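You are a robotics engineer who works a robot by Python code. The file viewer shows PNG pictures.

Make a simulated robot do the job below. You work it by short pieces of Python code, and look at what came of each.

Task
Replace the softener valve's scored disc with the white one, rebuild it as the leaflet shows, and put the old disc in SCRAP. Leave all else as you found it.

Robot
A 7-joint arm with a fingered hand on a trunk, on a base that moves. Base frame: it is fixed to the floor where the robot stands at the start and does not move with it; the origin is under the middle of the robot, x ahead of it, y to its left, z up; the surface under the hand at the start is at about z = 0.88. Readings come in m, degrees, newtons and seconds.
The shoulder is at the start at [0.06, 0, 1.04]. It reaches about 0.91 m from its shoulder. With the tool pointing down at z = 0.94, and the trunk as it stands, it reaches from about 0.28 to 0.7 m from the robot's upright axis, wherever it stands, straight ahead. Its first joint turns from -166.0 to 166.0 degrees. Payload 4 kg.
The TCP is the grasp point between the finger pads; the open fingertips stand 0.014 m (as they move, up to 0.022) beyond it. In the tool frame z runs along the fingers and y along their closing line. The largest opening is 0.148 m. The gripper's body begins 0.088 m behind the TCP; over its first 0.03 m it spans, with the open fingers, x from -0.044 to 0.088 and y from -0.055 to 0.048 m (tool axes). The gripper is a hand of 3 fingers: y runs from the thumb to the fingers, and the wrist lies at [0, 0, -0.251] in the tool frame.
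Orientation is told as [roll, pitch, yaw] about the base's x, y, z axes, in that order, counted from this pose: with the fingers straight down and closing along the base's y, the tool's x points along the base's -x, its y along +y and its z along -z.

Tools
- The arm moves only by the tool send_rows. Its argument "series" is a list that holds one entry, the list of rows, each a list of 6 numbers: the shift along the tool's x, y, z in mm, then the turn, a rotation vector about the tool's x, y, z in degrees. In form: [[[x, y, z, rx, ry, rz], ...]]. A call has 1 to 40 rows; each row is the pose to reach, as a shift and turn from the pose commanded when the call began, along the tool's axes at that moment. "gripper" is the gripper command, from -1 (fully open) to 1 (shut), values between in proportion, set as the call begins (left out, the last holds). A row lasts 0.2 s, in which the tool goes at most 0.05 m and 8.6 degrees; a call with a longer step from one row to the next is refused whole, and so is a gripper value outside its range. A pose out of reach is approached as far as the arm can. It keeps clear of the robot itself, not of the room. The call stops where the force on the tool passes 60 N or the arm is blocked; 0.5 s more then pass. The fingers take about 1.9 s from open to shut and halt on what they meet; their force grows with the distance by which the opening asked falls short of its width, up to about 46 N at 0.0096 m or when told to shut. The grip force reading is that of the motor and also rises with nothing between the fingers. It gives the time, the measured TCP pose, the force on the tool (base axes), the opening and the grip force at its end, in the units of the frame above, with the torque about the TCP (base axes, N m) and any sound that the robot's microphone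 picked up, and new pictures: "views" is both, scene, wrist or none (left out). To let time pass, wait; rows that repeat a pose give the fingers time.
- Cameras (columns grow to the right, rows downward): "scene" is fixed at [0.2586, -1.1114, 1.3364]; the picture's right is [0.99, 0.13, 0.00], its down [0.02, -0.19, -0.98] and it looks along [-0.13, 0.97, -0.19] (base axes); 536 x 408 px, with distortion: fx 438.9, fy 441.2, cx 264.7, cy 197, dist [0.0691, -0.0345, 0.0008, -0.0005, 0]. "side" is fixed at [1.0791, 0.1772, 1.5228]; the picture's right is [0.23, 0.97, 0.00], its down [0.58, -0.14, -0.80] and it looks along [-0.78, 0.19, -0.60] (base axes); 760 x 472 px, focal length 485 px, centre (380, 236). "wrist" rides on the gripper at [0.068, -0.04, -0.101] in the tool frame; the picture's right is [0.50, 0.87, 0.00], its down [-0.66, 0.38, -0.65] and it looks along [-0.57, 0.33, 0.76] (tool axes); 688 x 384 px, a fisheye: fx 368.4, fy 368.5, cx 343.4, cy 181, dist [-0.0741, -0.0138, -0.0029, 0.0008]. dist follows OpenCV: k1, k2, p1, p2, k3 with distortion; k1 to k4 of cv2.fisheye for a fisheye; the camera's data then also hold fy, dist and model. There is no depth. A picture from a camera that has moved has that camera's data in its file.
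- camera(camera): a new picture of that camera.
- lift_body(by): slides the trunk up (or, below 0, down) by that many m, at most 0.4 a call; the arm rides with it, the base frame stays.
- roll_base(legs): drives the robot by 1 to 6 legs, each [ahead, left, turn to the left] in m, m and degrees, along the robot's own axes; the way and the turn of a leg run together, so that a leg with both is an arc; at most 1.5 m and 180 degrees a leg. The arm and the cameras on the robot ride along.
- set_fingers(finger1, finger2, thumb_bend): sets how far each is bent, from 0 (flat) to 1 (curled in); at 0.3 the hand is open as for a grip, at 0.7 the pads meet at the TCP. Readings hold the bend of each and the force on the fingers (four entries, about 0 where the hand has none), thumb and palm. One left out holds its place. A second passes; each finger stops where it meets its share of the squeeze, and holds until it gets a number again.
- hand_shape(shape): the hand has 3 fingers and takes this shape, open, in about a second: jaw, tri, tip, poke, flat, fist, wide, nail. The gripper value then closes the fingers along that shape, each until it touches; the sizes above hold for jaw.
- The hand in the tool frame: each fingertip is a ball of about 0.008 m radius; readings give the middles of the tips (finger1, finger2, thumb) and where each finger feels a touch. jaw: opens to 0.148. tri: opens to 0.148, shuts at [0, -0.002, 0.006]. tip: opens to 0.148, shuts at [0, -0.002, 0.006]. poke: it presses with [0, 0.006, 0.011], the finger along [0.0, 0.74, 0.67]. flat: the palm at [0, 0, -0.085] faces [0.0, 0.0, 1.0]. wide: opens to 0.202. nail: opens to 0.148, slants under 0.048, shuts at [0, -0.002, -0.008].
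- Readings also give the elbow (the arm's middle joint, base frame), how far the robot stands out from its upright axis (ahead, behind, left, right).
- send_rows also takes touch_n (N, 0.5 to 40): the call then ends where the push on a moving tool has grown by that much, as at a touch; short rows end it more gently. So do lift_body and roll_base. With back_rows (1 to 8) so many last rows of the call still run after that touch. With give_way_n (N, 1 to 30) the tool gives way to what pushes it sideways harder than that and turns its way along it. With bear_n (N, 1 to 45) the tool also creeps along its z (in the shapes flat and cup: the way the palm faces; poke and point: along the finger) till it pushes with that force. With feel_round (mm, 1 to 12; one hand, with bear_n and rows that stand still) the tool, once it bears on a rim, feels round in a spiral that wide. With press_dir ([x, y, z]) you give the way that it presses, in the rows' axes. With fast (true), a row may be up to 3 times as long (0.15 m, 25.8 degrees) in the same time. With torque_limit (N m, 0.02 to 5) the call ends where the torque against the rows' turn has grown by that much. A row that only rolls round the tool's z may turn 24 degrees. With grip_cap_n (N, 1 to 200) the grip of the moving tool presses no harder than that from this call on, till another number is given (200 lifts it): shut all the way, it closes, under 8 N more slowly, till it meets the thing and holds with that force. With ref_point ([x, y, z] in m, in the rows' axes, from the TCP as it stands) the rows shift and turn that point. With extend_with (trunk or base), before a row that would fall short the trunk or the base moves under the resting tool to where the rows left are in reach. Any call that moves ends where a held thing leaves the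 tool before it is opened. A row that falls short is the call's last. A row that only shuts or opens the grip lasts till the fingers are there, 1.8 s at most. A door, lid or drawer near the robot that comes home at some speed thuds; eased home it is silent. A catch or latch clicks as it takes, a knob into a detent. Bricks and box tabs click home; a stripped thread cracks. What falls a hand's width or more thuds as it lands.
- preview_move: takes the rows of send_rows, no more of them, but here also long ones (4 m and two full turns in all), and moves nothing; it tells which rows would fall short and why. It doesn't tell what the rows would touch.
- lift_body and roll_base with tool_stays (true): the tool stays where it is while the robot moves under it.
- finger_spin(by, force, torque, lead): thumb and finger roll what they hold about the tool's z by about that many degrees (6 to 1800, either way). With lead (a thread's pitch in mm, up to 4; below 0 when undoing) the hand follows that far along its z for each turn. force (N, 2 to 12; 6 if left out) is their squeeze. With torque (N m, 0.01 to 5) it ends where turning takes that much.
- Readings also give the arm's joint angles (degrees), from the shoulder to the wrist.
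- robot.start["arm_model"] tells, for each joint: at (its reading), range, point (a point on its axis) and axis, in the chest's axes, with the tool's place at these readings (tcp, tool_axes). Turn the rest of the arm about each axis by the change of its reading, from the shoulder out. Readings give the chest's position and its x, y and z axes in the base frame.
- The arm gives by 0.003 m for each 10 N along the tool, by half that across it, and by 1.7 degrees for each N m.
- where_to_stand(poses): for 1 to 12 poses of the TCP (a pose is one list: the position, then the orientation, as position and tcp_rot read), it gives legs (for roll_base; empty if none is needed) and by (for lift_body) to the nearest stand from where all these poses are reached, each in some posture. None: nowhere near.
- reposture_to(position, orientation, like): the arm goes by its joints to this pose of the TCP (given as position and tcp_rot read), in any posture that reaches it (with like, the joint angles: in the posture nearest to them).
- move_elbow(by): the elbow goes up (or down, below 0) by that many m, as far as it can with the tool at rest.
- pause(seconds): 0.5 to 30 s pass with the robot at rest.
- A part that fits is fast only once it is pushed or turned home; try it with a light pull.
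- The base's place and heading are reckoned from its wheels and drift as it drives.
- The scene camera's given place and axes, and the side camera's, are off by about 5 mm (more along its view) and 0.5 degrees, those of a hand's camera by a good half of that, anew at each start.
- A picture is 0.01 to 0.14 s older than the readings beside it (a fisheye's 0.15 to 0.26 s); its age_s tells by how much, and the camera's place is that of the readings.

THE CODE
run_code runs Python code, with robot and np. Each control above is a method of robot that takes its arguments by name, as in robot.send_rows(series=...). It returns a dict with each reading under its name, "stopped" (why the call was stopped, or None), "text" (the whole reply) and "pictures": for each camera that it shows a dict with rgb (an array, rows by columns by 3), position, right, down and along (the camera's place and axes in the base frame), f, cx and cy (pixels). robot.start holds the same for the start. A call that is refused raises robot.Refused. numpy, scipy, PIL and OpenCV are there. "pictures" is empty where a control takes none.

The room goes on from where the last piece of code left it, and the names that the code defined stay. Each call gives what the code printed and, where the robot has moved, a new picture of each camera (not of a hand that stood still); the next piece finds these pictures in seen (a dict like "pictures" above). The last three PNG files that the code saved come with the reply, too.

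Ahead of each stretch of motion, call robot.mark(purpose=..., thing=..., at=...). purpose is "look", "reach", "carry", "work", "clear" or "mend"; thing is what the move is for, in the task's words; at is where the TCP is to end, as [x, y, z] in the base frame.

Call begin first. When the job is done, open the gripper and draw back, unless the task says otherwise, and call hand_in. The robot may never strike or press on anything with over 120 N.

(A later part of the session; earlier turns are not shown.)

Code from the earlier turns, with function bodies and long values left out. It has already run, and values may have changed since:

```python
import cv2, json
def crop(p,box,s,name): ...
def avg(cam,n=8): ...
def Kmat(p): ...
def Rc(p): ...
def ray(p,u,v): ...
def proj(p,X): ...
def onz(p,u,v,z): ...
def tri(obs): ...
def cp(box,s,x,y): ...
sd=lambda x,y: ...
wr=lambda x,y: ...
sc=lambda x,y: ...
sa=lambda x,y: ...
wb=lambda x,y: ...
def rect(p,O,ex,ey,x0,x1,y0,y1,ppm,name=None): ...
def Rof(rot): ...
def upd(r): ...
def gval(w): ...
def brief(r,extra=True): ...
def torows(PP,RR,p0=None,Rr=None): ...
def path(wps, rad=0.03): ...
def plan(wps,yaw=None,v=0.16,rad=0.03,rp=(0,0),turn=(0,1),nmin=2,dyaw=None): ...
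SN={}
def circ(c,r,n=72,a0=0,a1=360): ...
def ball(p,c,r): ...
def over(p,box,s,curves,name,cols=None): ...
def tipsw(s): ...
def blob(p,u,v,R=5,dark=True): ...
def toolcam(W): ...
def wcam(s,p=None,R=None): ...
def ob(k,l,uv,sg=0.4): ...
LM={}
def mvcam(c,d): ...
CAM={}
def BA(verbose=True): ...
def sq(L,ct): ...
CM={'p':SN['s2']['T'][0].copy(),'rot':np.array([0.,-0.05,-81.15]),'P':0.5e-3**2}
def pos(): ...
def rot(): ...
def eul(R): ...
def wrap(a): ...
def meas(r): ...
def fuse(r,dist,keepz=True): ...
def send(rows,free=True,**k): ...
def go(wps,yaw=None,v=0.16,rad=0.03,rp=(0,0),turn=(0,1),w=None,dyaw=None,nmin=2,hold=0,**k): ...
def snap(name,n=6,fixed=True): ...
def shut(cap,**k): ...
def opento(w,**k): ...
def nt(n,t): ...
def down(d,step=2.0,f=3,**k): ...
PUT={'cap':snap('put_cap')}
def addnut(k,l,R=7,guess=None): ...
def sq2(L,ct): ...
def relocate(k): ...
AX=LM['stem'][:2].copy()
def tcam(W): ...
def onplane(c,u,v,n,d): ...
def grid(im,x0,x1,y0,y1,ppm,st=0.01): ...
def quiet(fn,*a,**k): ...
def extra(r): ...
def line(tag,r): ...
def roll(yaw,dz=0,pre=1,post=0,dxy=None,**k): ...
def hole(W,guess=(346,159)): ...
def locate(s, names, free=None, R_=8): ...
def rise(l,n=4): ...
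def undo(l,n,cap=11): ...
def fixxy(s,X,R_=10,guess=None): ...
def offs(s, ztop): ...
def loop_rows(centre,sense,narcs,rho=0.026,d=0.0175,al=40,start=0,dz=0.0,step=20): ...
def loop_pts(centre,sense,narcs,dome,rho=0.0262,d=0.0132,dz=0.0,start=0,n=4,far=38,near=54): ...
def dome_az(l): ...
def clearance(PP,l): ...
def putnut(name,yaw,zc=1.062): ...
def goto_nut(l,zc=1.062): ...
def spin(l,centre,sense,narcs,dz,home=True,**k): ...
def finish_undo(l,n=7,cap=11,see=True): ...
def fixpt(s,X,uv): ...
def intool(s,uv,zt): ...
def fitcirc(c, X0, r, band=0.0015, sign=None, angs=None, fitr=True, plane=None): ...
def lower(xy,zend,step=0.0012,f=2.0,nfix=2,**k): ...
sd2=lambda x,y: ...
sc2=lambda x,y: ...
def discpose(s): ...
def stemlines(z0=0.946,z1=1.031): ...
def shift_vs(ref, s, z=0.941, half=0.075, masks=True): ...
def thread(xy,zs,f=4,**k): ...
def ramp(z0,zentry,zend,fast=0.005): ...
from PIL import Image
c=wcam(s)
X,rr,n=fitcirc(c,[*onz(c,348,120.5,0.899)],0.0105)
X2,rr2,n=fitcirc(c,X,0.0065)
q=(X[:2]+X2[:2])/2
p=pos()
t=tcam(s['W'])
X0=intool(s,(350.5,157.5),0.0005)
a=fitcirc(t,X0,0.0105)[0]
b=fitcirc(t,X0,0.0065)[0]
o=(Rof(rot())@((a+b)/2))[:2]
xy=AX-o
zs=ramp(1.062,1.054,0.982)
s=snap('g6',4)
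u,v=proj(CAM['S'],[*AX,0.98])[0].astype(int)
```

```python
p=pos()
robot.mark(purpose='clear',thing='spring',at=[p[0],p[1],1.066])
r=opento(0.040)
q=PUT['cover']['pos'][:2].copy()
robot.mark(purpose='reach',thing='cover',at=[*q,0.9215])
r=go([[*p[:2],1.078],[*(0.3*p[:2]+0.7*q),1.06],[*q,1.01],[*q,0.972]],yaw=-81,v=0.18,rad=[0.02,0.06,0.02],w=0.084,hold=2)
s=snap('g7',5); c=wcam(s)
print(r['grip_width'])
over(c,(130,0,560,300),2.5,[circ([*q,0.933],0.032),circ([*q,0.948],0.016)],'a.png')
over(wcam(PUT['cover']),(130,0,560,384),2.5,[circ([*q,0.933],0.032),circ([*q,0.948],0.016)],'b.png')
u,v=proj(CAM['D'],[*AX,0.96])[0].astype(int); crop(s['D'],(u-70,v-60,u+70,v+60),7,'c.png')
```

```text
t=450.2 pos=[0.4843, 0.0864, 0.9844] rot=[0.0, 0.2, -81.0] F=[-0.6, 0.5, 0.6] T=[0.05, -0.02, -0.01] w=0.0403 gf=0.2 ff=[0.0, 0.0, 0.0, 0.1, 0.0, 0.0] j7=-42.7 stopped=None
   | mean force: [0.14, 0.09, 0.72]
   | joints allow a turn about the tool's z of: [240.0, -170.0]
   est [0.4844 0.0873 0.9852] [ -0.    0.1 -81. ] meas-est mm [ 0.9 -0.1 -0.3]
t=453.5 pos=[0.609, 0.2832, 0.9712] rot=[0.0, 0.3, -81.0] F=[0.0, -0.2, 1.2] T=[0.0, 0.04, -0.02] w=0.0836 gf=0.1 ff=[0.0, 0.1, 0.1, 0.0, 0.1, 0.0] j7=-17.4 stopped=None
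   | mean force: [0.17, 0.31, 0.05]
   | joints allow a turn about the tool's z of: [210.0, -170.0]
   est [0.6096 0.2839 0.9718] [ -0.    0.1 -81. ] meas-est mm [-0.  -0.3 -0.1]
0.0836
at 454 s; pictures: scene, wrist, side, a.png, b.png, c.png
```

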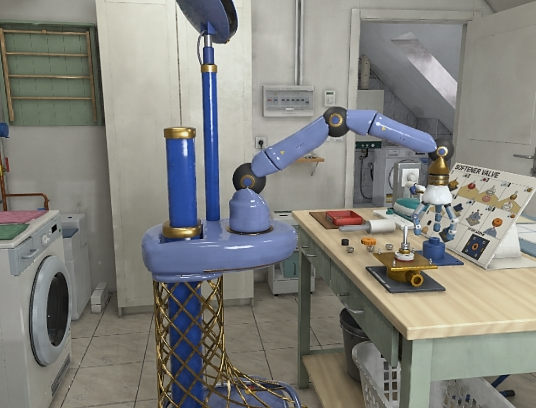

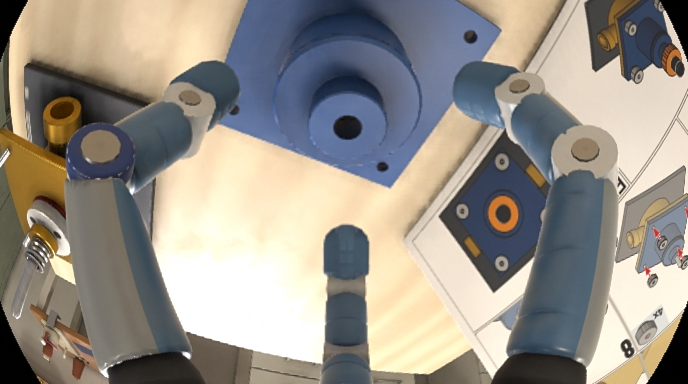

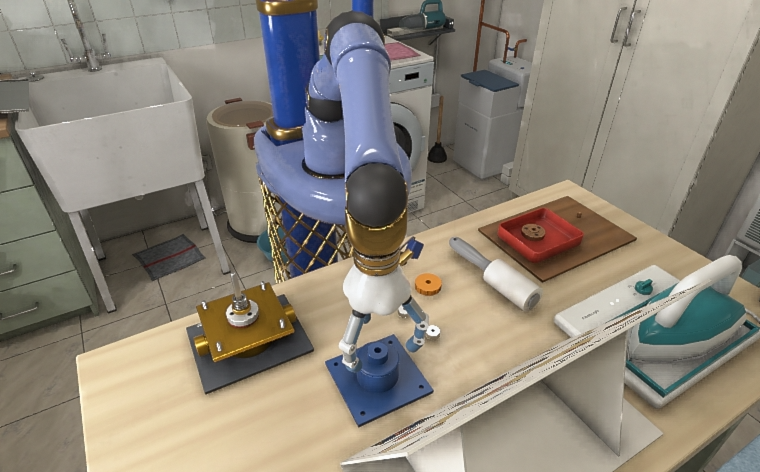

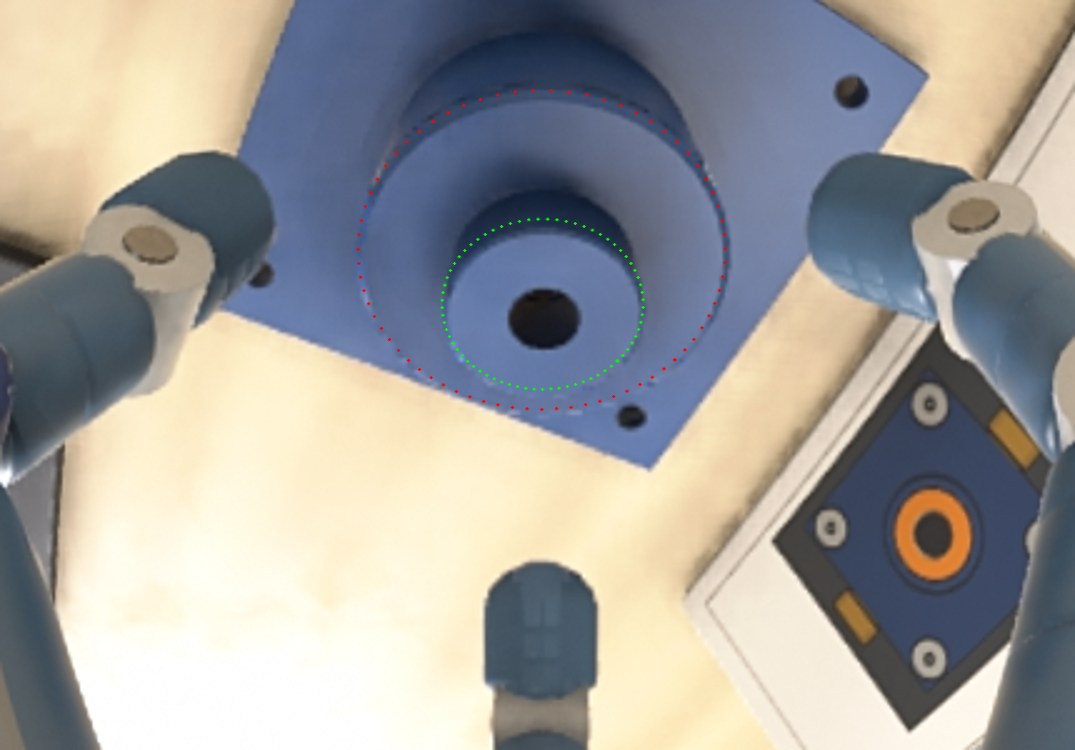

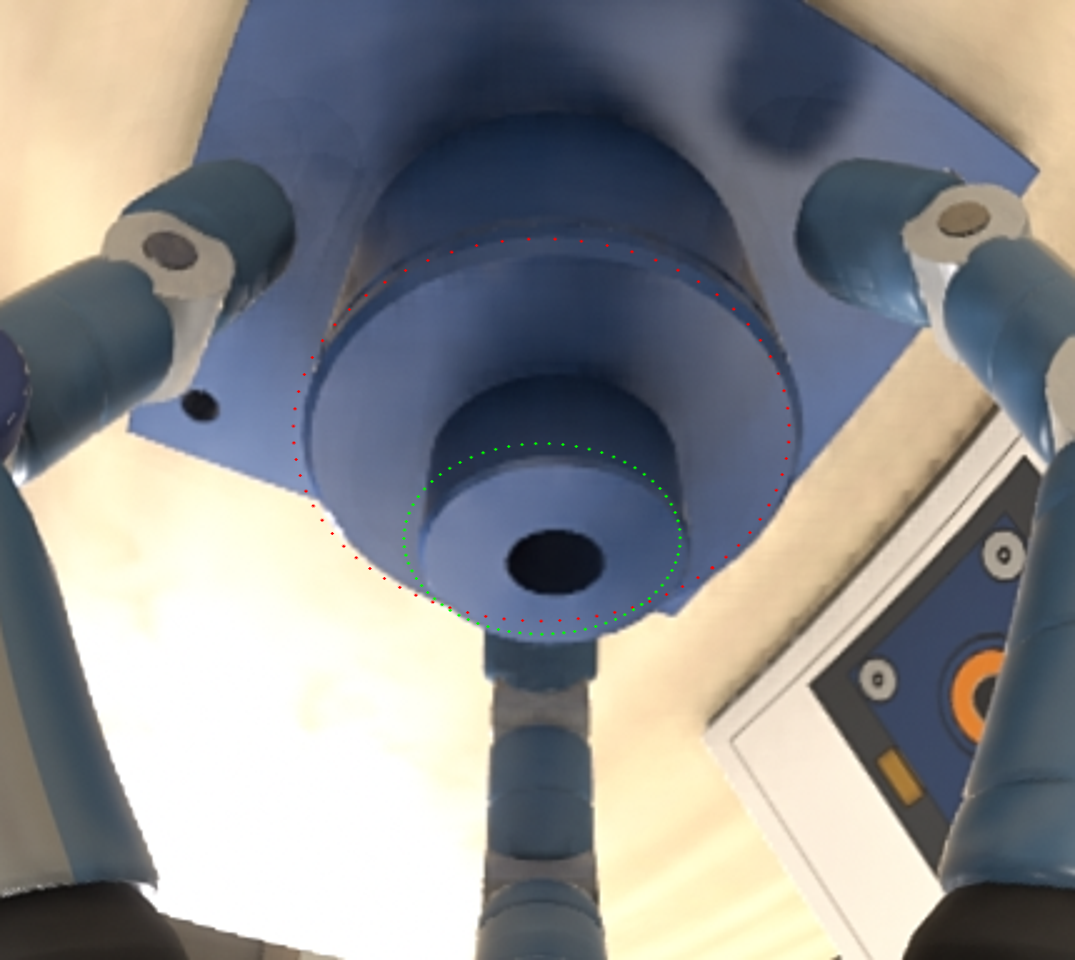

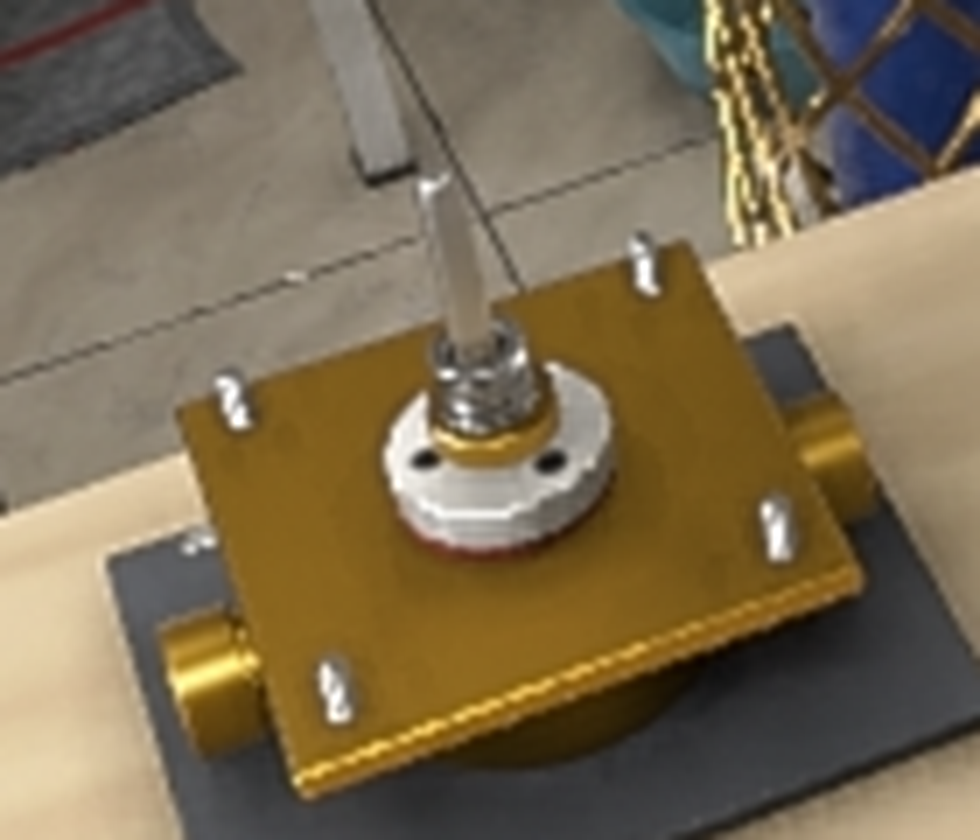

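```python
def holes(c,guess,z,r=0.00375):
    out=[]
    for uv in guess:
        X0=onz(c,*uv,z); X,rr,n=fitcirc(c,X0,r,band=0.0013,sign=1); out.append(X); print(np.round(X,4),round(rr*1e3,2),n)
    return np.array(out)
Hh=holes(c,[(470,36),(382,166)],0.8885)
N=holes(c,[(347.2,127.2)],0.948,0.006)
d=Hh[0]-Hh[1]; print(np.linalg.norm(d),np.degrees(np.arctan2(d[1],d[0])))
d0=LM['FL']-LM['FR']; print(np.linalg.norm(d0),np.degrees(np.arctan2(d0[1],d0[0])))
u=d[:2]/np.linalg.norm(d[:2]); ctr=Hh.mean(0)[:2]+0.05*np.array([-u[1],u[0]]); print(ctr)
for k in ('k1','k2','k3','k4','k5'): print(k,SN[k]['pos'].round(4),SN[k]['rot'].round(2),SN[k]['r']['grip_width'])
print({k:np.round(v,4) for k,v in LM.items()})
ims=[SN[k]['W']['rgb'] for k in ('k2','k3','k4','k5')]
Image.fromarray(np.vstack([np.hstack(ims[:2]),np.hstack(ims[2:])])).save('a.png')
```

```text
[0.6482 0.3435 0.8885] 3.94 60
[0.6717 0.2456 0.8885] 3.71 60
[0.6111 0.2829 0.948 ] 5.74 60
0.10064471014963842 103.46627165560878
0.10018827825252843 104.38510664502486
[0.61131636 0.28288573]
k1 [0.4852 0.0886 0.9819] [-0.0e+00  6.0e-02 -8.1e+01] 0.0838
k2 [0.4852 0.0886 0.9819] [-0.0e+00  6.0e-02 -8.1e+01] 0.0593
k3 [0.4851 0.0887 1.0023] [ -0.    0.1 -81. ] 0.0595
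k4 [0.485  0.089  1.0877] [ 3.0e-02 -9.0e-02 -8.1e+01] 0.0593
k5 [0.6096 0.2844 0.9202] [ 3.000e-02 -9.000e-02 -8.103e+01] 0.059
{'FL': array([0.5213, 0.1493, 0.9654]), 'FR': array([0.5462, 0.0522, 0.9654]), 'L0': array([0.7376, 0.2036, 0.884 ]), 'L1': array([0.614 , 0.602 , 0.8875]), 'L2': array([0.7318, 0.2878, 0.9265]), 'L3': array([0.7824, 0.2747, 1.0106]), 'L4': array([0.7678, 0.4811, 1.0839]), 'L5': array([0.6551, 0.5518, 0.9334]), 'L6': array([0.8252, 0.2889, 1.0848]), 'NL': array([0.424 , 0.1244, 0.9652]), 'NR': array([0.449 , 0.0272, 0.9652]), 'bFL': array([0.5352, 0.193 , 0.8903]), 'bFR': array([0.5795, 0.0212, 0.8901]), 'bNL': array([0.3913, 0.1562, 0.8888]), 'bNR': array([ 0.4361, -0.0168,  0.8902]), 'cap': array([0.4851, 0.0884, 1.0407]), 'cNR': array([0.4393, 0.0113, 0.9491]), 'cFL': array([0.531 , 0.1661, 0.949 ]), 'cFR': array([0.5624, 0.0429, 0.9491]), 'cNL': array([0.4077, 0.1345, 0.949 ]), 'stem': array([0.4852, 0.0884, 1.0355])}
at 454 s; pictures: a.png
```

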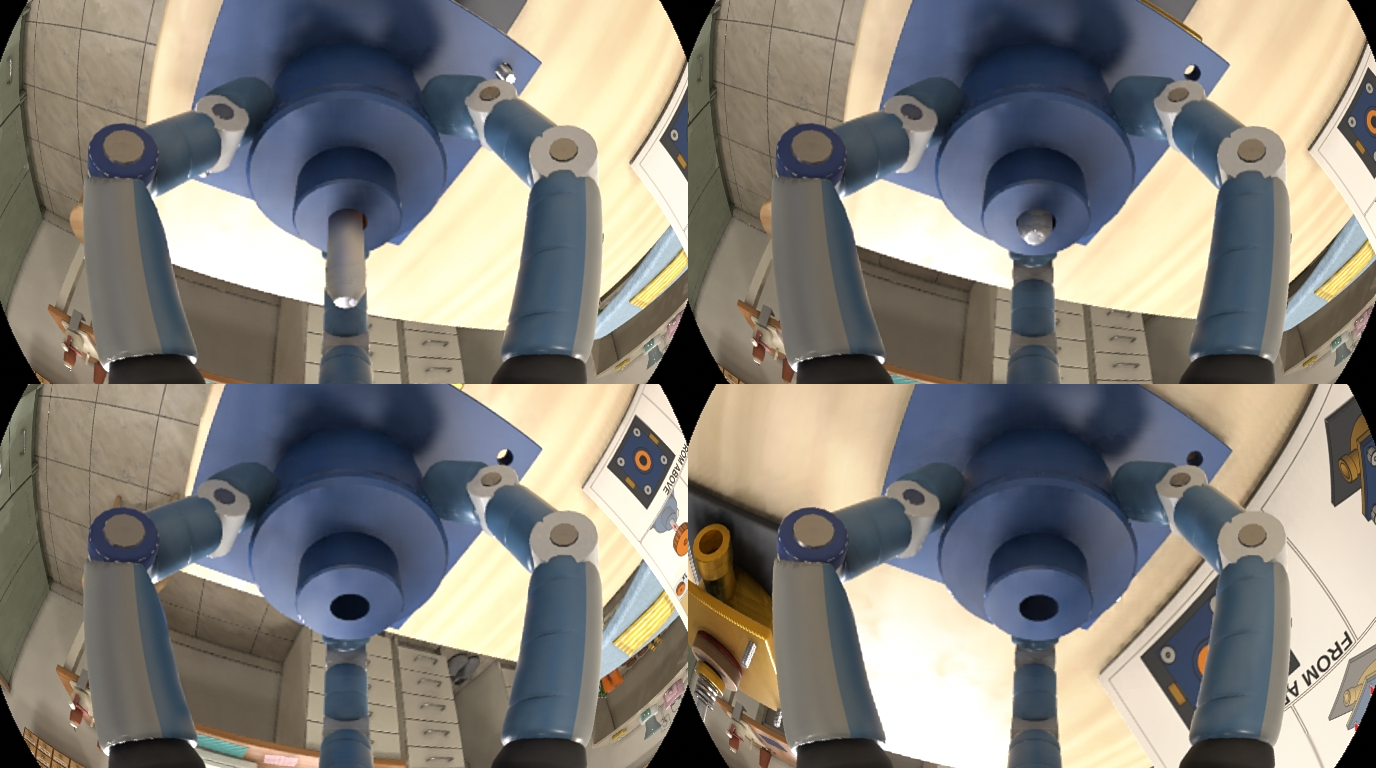

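```python
q=np.array([0.6112,0.2829])
r=go([[*q,0.955],[*q,0.9212]],yaw=-81.9,v=0.08,rad=0.005,turn=(0,0.5),hold=1)
r=shut(25)
s=snap('g8',5)
ims=[SN[k]['W']['rgb'] for k in ('k2','g8')]
Image.fromarray(np.vstack(ims)).resize((1032,1152),Image.LANCZOS).save('a.png')
```

```text
t=455.0 pos=[0.6108, 0.2838, 0.9207] rot=[0.0, -0.2, -81.9] F=[-0.1, 0.2, 0.9] T=[0.03, 0.01, -0.04] w=0.0836 gf=0.0 ff=[0.0, 0.1, 0.0, 0.0, 0.0, 0.0] j7=-16.7 stopped=None
   | joints allow a turn about the tool's z of: [210.0, -180.0]
   est [0.6112 0.2832 0.9214] [  0.   -0.1 -81.9] meas-est mm [-0.   0.4  0.2]
t=457.3 pos=[0.611, 0.2845, 0.9197] rot=[-0.1, -0.2, -81.9] F=[-0.6, 0.0, -0.4] T=[-0.01, 0.04, 0.03] w=0.0591 gf=25.0 ff=[22.8, 21.5, 0.0, 0.0, 22.4, 0.0] j7=-16.6 stopped=None
   | mean force: [-0.02, 0.21, 0.15]
   | touch: [[0.0284, 0.017, 0.0047], [-0.0271, 0.0159, 0.0047], [0.0002, -0.0309, 0.0047]]
   | joints allow a turn about the tool's z of: [210.0, -180.0]
   est [0.6112 0.2832 0.9214] [  0.   -0.1 -81.9] meas-est mm [ 0.6  1.  -0.3]
at 457 s; pictures: scene, wrist, side, a.png
```

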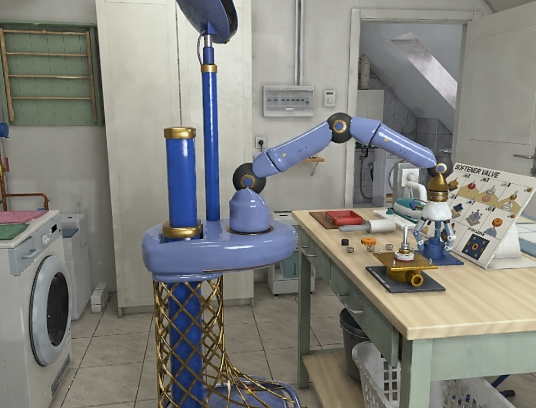

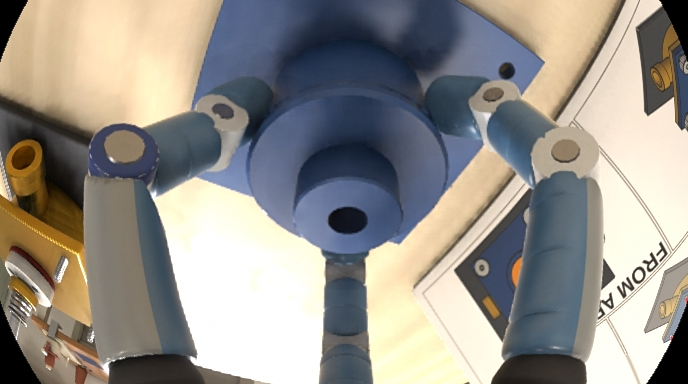

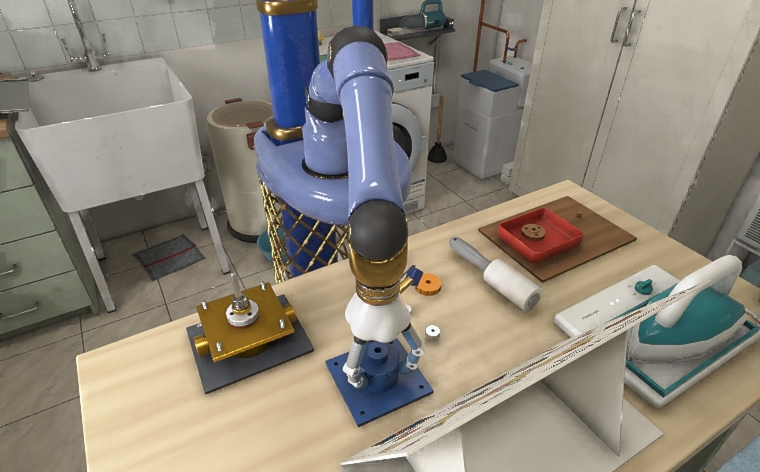

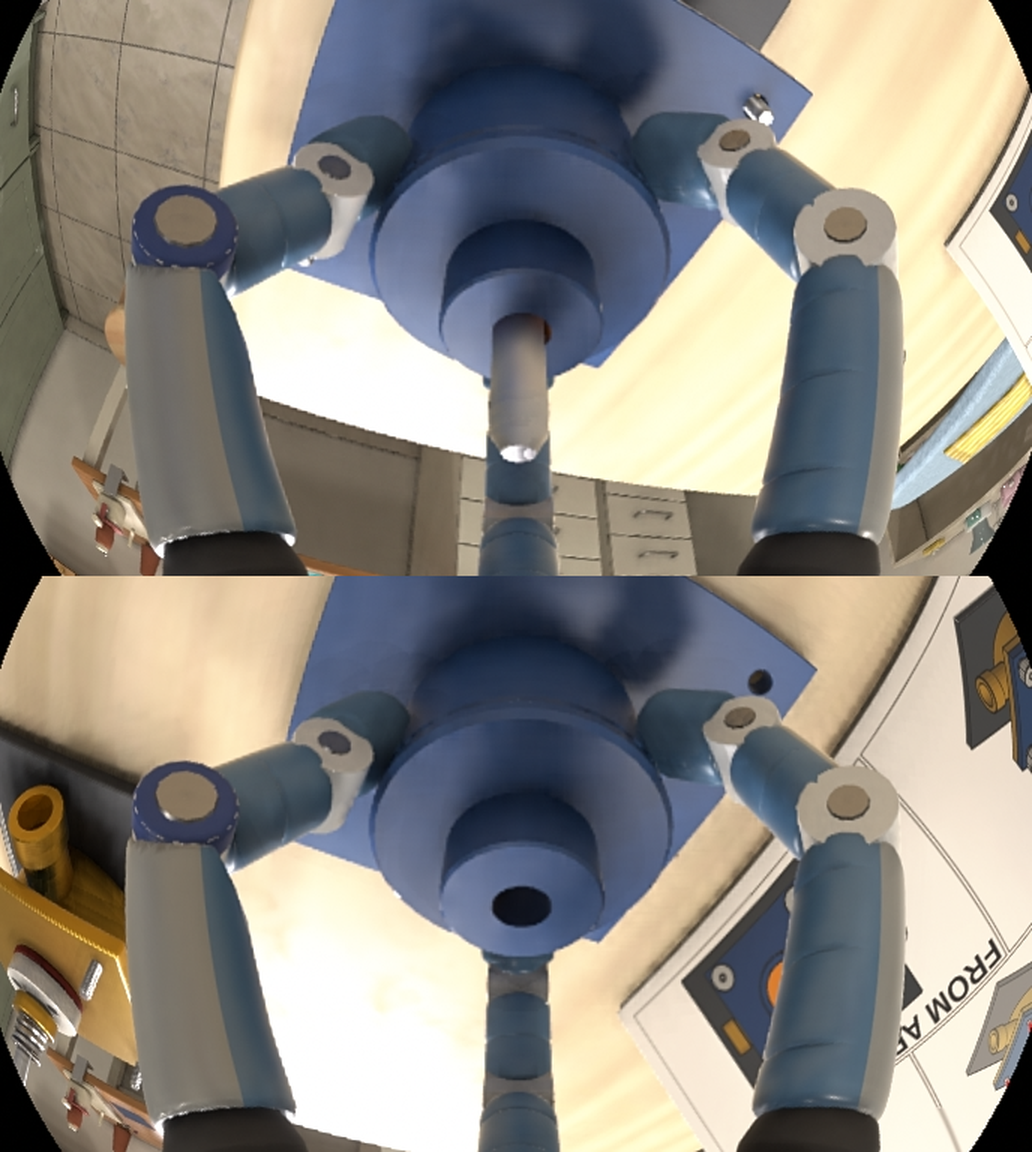

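```python
p=pos()
robot.mark(purpose='carry',thing='cover',at=[*AX,0.982])
r=go([[*p[:2],1.095],[*AX,1.095],[*AX,1.086]],yaw=-81,v=0.16,rad=[0.06,0.008],hold=2)
s=snap('g9',6)
def incover(sn):
    t=tcam(sn['W'])
    a=fitcirc(t,intool(sn,blob(sn['W'],505,72,9),0.033),0.00375,band=0.0013)
    b=fitcirc(t,intool(sn,blob(sn['W'],348,221,24),-0.026),0.0058,band=0.0013,sign=1)
    return a[0],b[0],a[1],b[1]
for k in ('k4','k5','g8','g9'):
    a,b,ra,rb=incover(SN[k]); d=a-b; print(k,(a*1e3).round(2),(b*1e3).round(2),round(ra*1e3,2),round(rb*1e3,2),np.hypot(*d[:2]).round(4),np.degrees(np.arctan2(d[1],d[0])).round(2))
ims=[SN[k]['W']['rgb'] for k in ('k4','g9')]
Image.fromarray(np.vstack(ims)).resize((1032,1152),Image.LANCZOS).save('a.png')
u,v=proj(CAM['S'],[*AX,1.03])[0].astype(int)
Image.fromarray(np.hstack([SN[k]['S']['rgb'][v-60:v+50,u-45:u+45] for k in ('k4','g9')])).resize((180*7,110*7),Image.LANCZOS).save('b.png')
u,v=proj(CAM['D'],[*AX,1.03])[0].astype(int)
Image.fromarray(np.hstack([SN[k]['D']['rgb'][v-60:v+90,u-70:u+80] for k in ('k4','g9')])).resize((300*5,150*5),Image.LANCZOS).save('c.png')
```

```text
t=461.1 pos=[0.485, 0.0883, 1.0865] rot=[-0.3, -0.1, -81.3] F=[-0.1, 0.0, -1.7] T=[0.02, -0.02, -0.01] w=0.0588 gf=25.2 ff=[24.2, 21.4, 0.0, 0.1, 22.4, 0.1] j7=-39.8 stopped=None
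   | mean force: [0.17, 0.17, -2.54]
   | touch: [[0.029, 0.017, 0.0048], [-0.0267, 0.016, 0.005], [0.0, -0.0315, 0.005]]
   | joints allow a turn about the tool's z of: [240.0, -140.0]
   est [0.4851 0.0884 1.0868] [ -0.1  -0.  -81.1] meas-est mm [-0.1  0.   0.4]
k4 [53.13 47.02 33.  ] [ -2.73   2.67 -26.  ] 3.95 5.9 0.0713 38.45
k5 [53.04 48.21 33.  ] [ -2.88   3.09 -26.  ] 3.87 5.94 0.0719 38.9
g8 [54.47 46.81 33.  ] [ -1.97   1.48 -26.  ] 4.03 5.91 0.0724 38.77
g9 [54.75 46.91 33.  ] [ -1.86   1.68 -26.  ] 4.03 5.9 0.0725 38.62
at 461 s; pictures: scene, wrist, side, a.png, b.png, c.png
```

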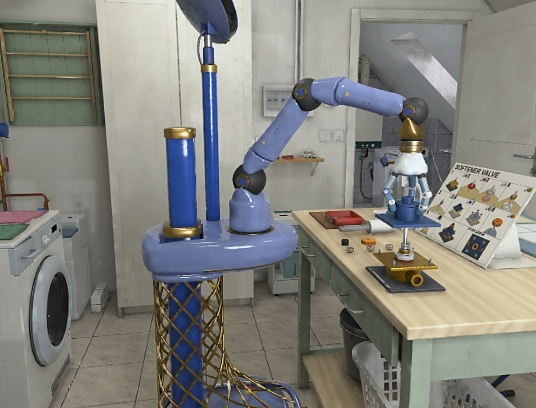

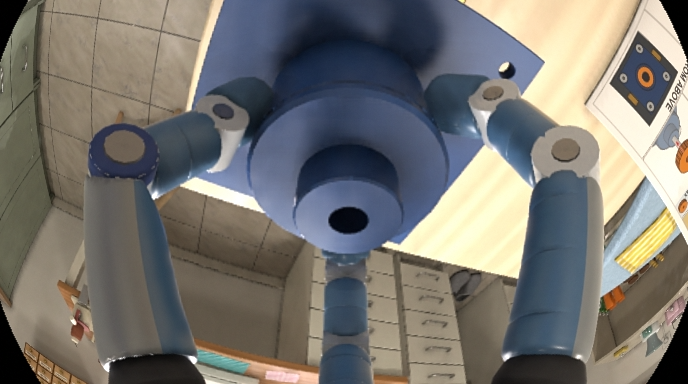

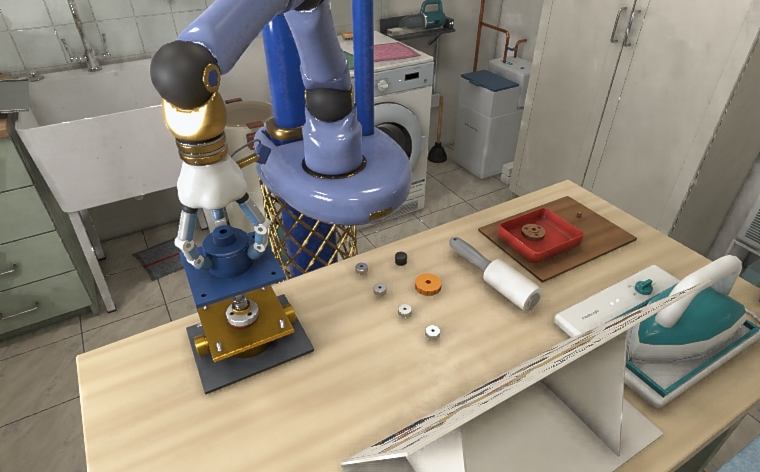

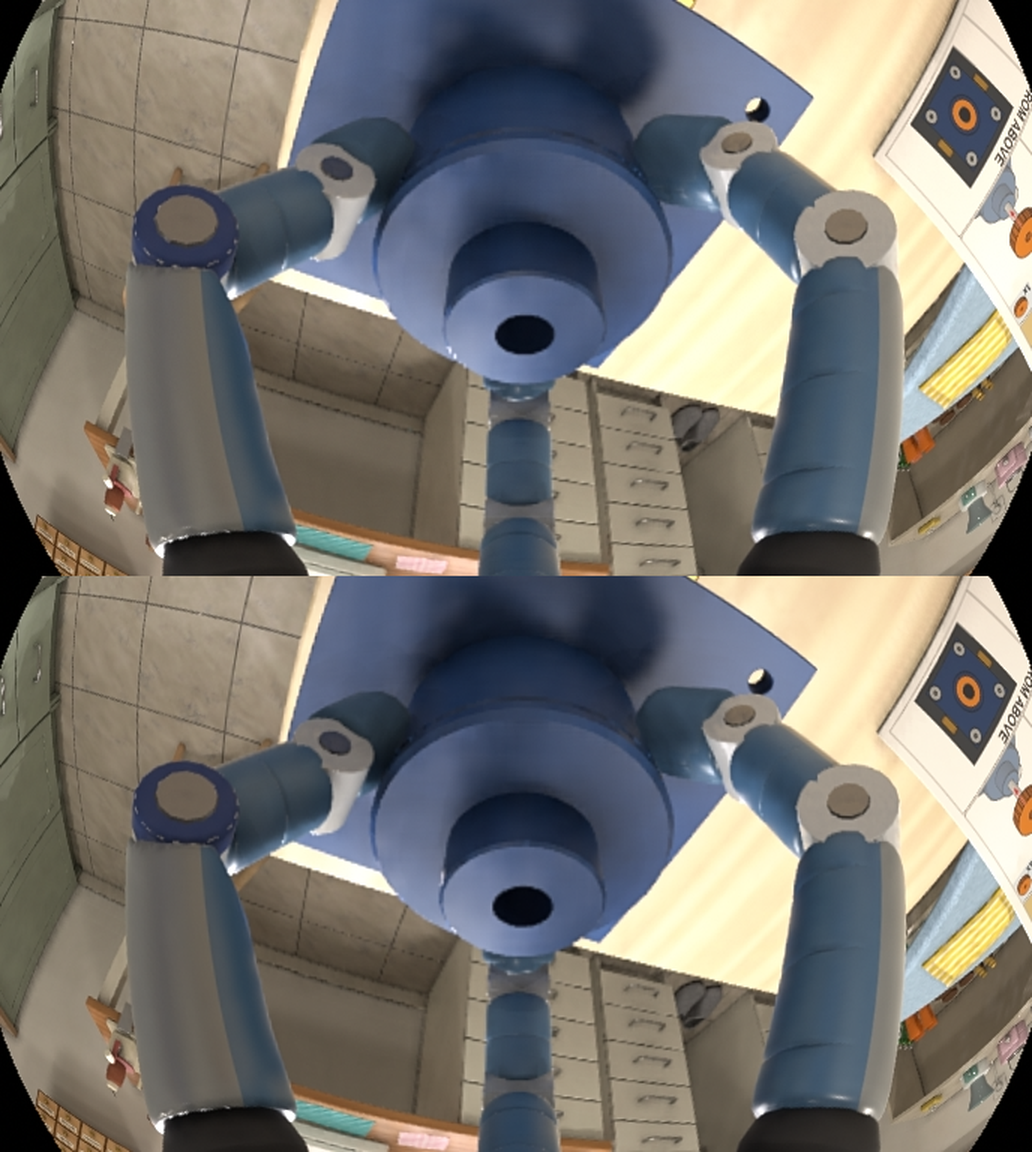

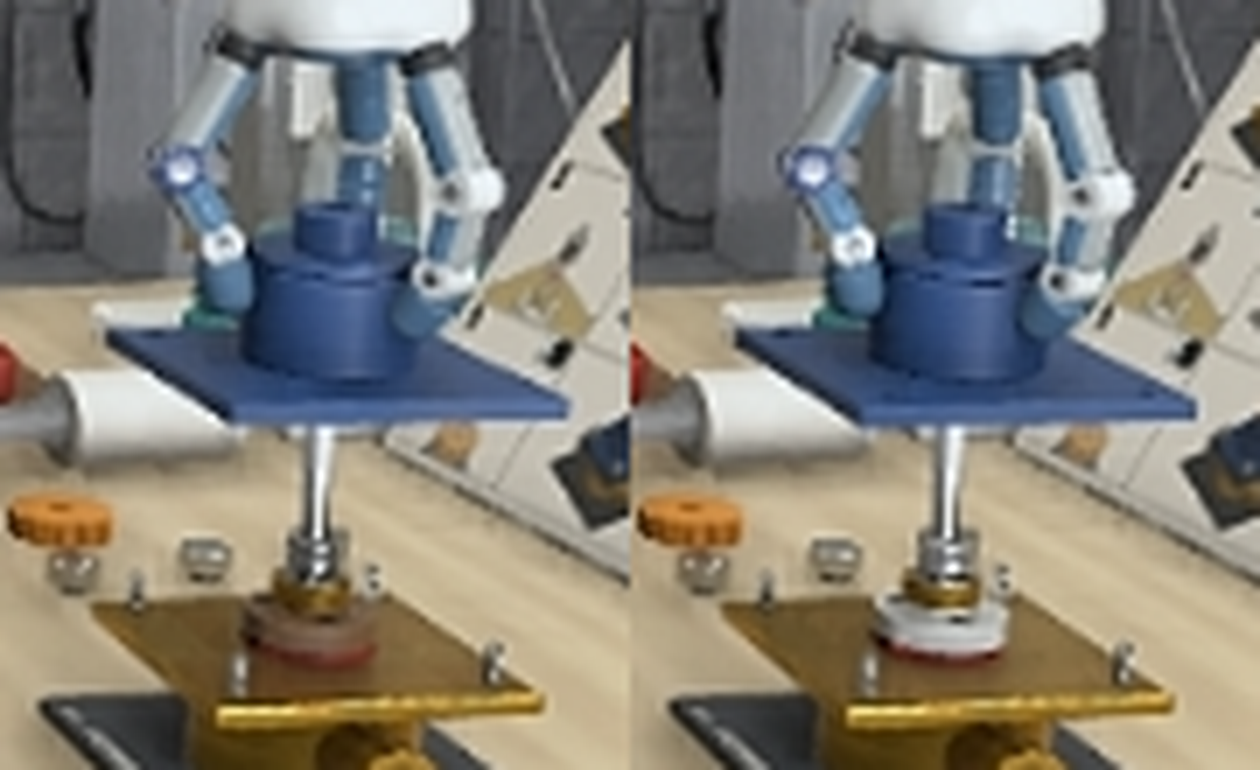

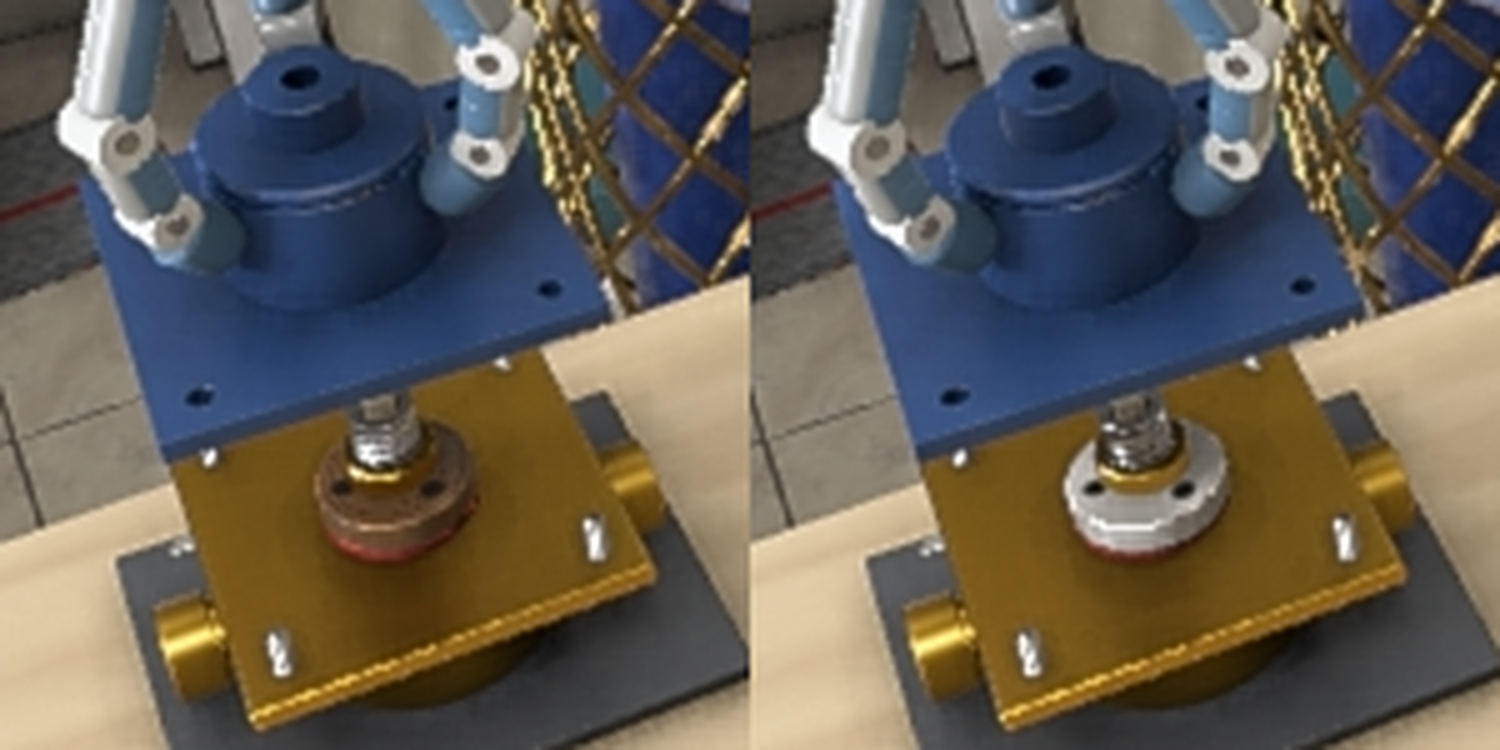

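```python
def coverD(sn,zt):
    cD=dict(CAM['D']); cD['rgb']=sn['D']['rgb']; out=[]
    for l in ('FL','FR'):
        g=proj(cD,[*LM[l][:2],zt])[0]; uv=blob(sn['D'],*g,4); out.append((onz(cD,*uv,zt)-LM[l])[:2]*1e3)
    g=proj(cD,[*AX,zt+0.059])[0]; uv=blob(sn['D'],*g,6); out.append((onz(cD,*uv,zt+0.059)[:2]-AX)*1e3)
    return np.round(out,2).tolist()
for k in ('k3','k4','g9'):
    print(k,coverD(SN[k],SN[k]['pos'][2]-0.033))
# vertical / lateral offsets in the scene picture between k4 and g9
def shiftpx(A,B,u,v,h=10,m=4,up=8):
    a=cv2.resize(A[v-h:v+h,u-h:u+h].astype(np.float32),None,fx=up,fy=up,interpolation=cv2.INTER_CUBIC); b=cv2.resize(B[v-h-m:v+h+m,u-h-m:u+h+m].astype(np.float32),None,fx=up,fy=up,interpolation=cv2.INTER_CUBIC)
    R_=cv2.matchTemplate(b,a,cv2.TM_CCOEFF_NORMED); j=np.unravel_index(R_.argmax(),R_.shape); return (j[1]/up-m,j[0]/up-m,round(float(R_.max()),3))
for nm,P_ in (('neck',[*AX,1.108]),('cNR',[*LM['cNR'][:2],1.05]),('cFR',[*LM['cFR'][:2],1.05]),('cNL',[*LM['cNL'][:2],1.05])):
    u,v=proj(CAM['S'],P_)[0].round().astype(int); print(nm,shiftpx(SN['k4']['S']['rgb'],SN['g9']['S']['rgb'],u,v,7))
```

```text
k3 [[0.02, -1.19], [-1.21, -1.7], [4.22, 5.27]]
k4 [[1.23, -1.05], [-0.7, -1.59], [-2.37, -0.19]]
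g9 [[-0.92, -0.09], [-1.66, -0.55], [-3.89, -0.17]]
neck (np.float64(-0.125), np.float64(0.125), 0.942)
cNR (np.float64(-0.25), np.float64(0.125), 0.99)
cFR (np.float64(-0.125), np.float64(0.125), 0.987)
cNL (np.float64(-0.125), np.float64(0.125), 0.993)
at 461 s; pictures: none, as the robot has not moved
```

```python
CM['p'][1]+=0.0008
xy=AX-[0.0006,0.0001]
zs=[1.084,1.079,1.074,1.069,1.064,1.059,1.054,1.049,1.044,1.040,1.037,1.034,1.032,1.030,1.028,1.026,1.024,1.021,1.017,1.013,1.009,1.005,1.0025,1.0025]
r=thread(xy,zs,f=4)
s=snap('g10',6)
for k in ('k3','g10'):
    print(k,coverD(SN[k],SN[k]['pos'][2]-0.033))
ims=[SN[k]['W']['rgb'][30:280,250:560] for k in ('k3','g10')]
Image.fromarray(np.hstack(ims)).resize((620*2,250*2),Image.LANCZOS).save('a.png')
u,v=proj(CAM['S'],[*AX,0.98])[0].astype(int)
Image.fromarray(np.hstack([SN[k]['S']['rgb'][v-40:v+40,u-45:u+45] for k in ('k3','g10')])).resize((180*8,80*8),Image.LANCZOS).save('b.png')
u,v=proj(CAM['D'],[*AX,0.98])[0].astype(int)
Image.fromarray(np.hstack([SN[k]['D']['rgb'][v-50:v+70,u-70:u+80] for k in ('k3','g10')])).resize((300*5,120*5),Image.LANCZOS).save('c.png')
```

```text
t=466.2 pos=[0.4849, 0.0869, 1.0023] rot=[0.2, -0.1, -81.2] F=[-0.1, 0.0, -2.3] T=[0.01, -0.01, -0.03] w=0.0588 gf=25.1 ff=[24.0, 22.4, 0.0, 0.1, 22.3, 0.0] j7=-41.9 stopped=None
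   | touch: [[0.0284, 0.0164, 0.0057], [-0.0269, 0.016, 0.005], [0.0002, -0.0306, 0.0052]]
   | joints allow a turn about the tool's z of: [240.0, -170.0]
   est [0.4849 0.0877 1.0028] [  0.1  -0.  -81.1] meas-est mm [ 0.3 -0.6  0.3]
k3 [[0.02, -1.19], [-1.21, -1.7], [4.22, 5.27]]
g10 [[-0.62, -0.33], [-1.44, -1.35], [3.06, 5.44]]
at 466 s; pictures: scene, wrist, side, a.png, b.png, c.png
```

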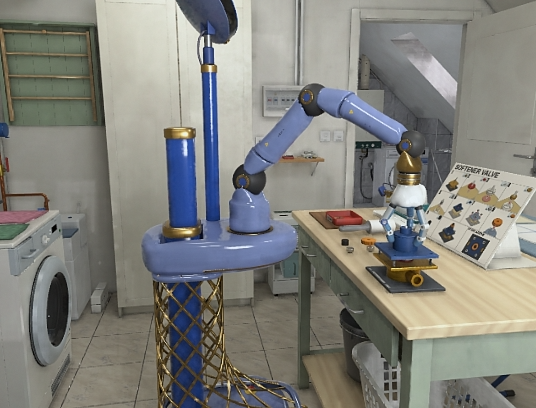

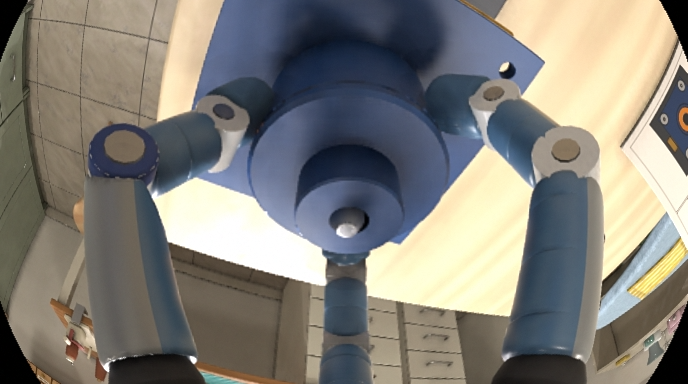

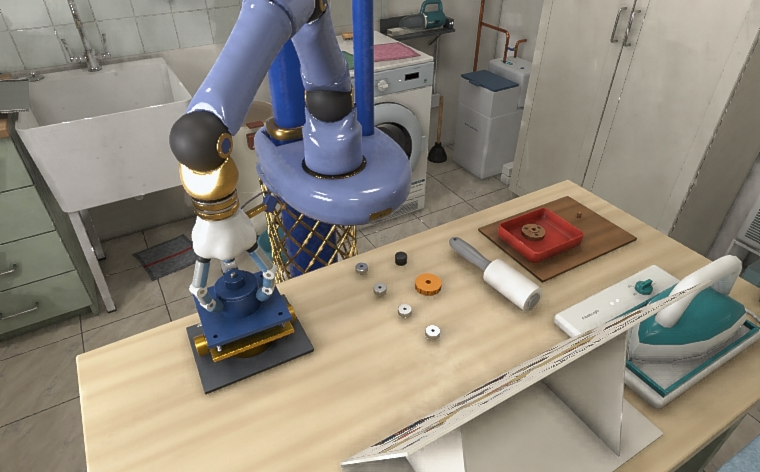

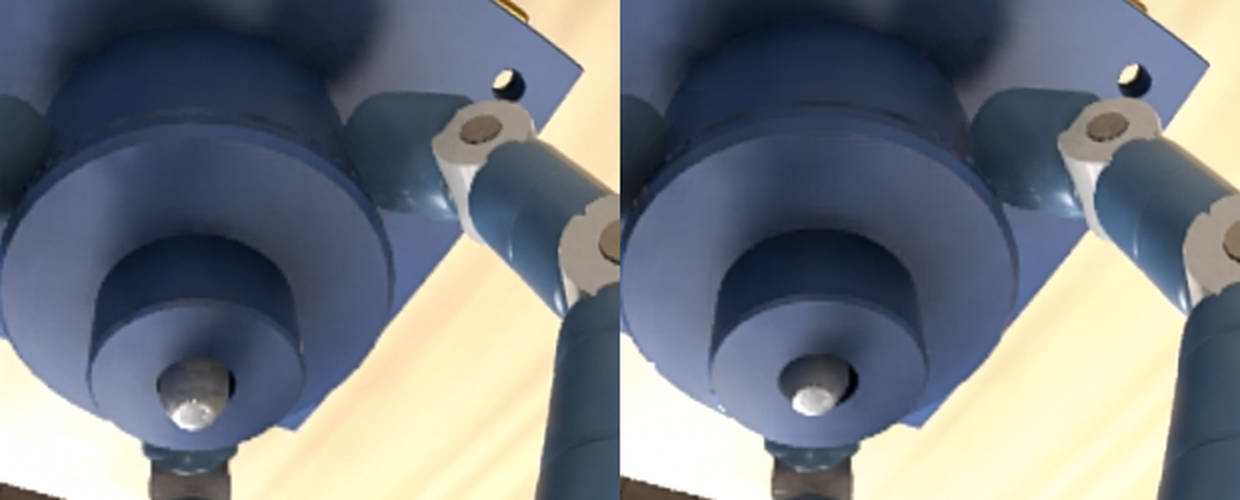

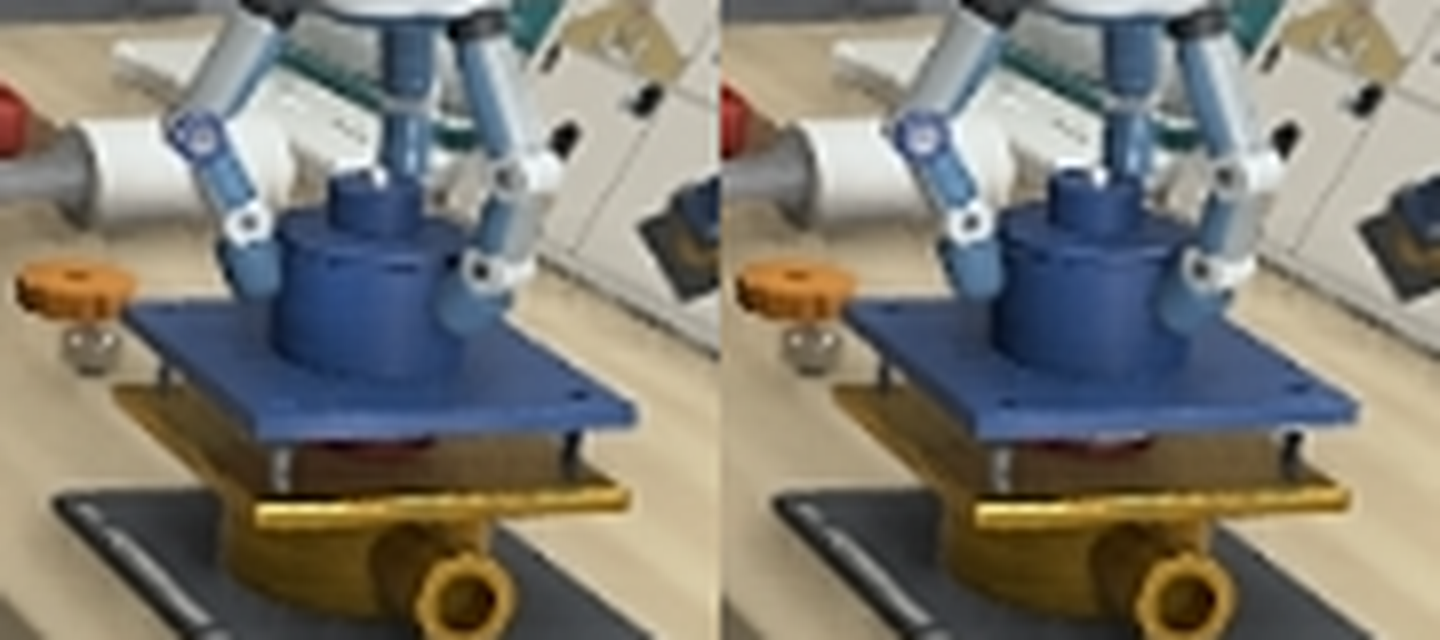

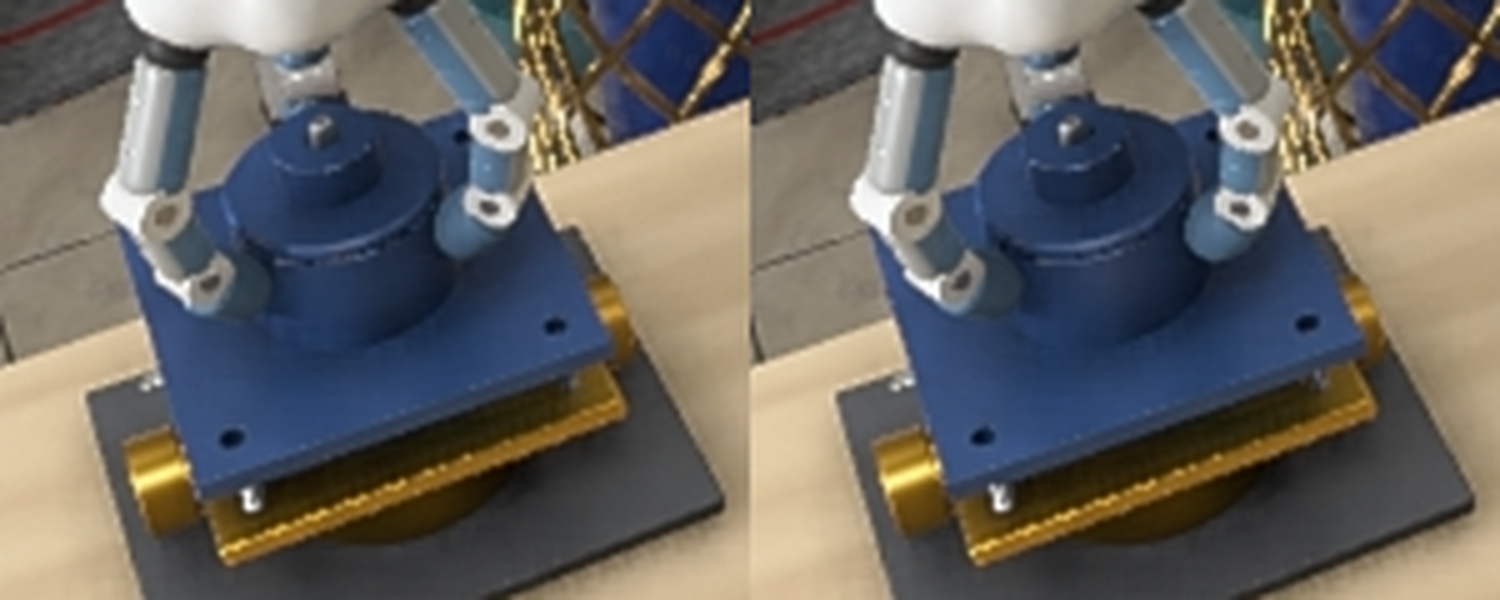

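```python
p=pos(); xy=p[:2]+[-0.0002,-0.0005]
zs=[1.0015,1.000,0.9987,0.9974,0.996,0.9945,0.9925,0.990,0.9875,0.9855,0.984,0.9828,0.9816,0.9804,0.9792]
PP=[[*xy,z] for z in zs]
r=send(torows(PP,[Rof([0,0,rot()[2]-0.2])]*len(PP)),touch_n=6)
s=snap('g11',5)
ims=[SN[k]['W']['rgb'][30:330,170:560] for k in ('k2','g11')]
Image.fromarray(np.hstack(ims)).resize((780*2,300*2),Image.LANCZOS).save('a.png')
u,v=proj(CAM['S'],[*AX,0.98])[0].astype(int)
Image.fromarray(np.hstack([SN[k]['S']['rgb'][v-40:v+40,u-45:u+45] for k in ('k2','g11')])).resize((180*8,80*8),Image.LANCZOS).save('b.png')
u,v=proj(CAM['D'],[*AX,0.98])[0].astype(int)
Image.fromarray(np.hstack([SN[k]['D']['rgb'][v-50:v+70,u-70:u+80] for k in ('k2','g11')])).resize((300*5,120*5),Image.LANCZOS).save('c.png')
```

```text
t=469.5 pos=[0.4841, 0.0866, 0.9803] rot=[0.3, -0.1, -81.2] F=[-1.4, 0.5, 0.8] T=[-0.01, -0.04, 0.07] w=0.0592 gf=25.3 ff=[24.9, 22.5, 0.0, 0.1, 22.0, 0.1] j7=-42.5 stopped=None
   | touch: [[0.029, 0.0183, 0.0055], [-0.0267, 0.0156, 0.0051], [-0.0003, -0.0314, 0.0051]]
   | joints allow a turn about the tool's z of: [240.0, -170.0]
   est [0.4847 0.0873 0.9796] [  0.1  -0.  -81.3] meas-est mm [-0.1  0.1  0.7]
at 469 s; pictures: scene, wrist, side, a.png, b.png, c.png
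```

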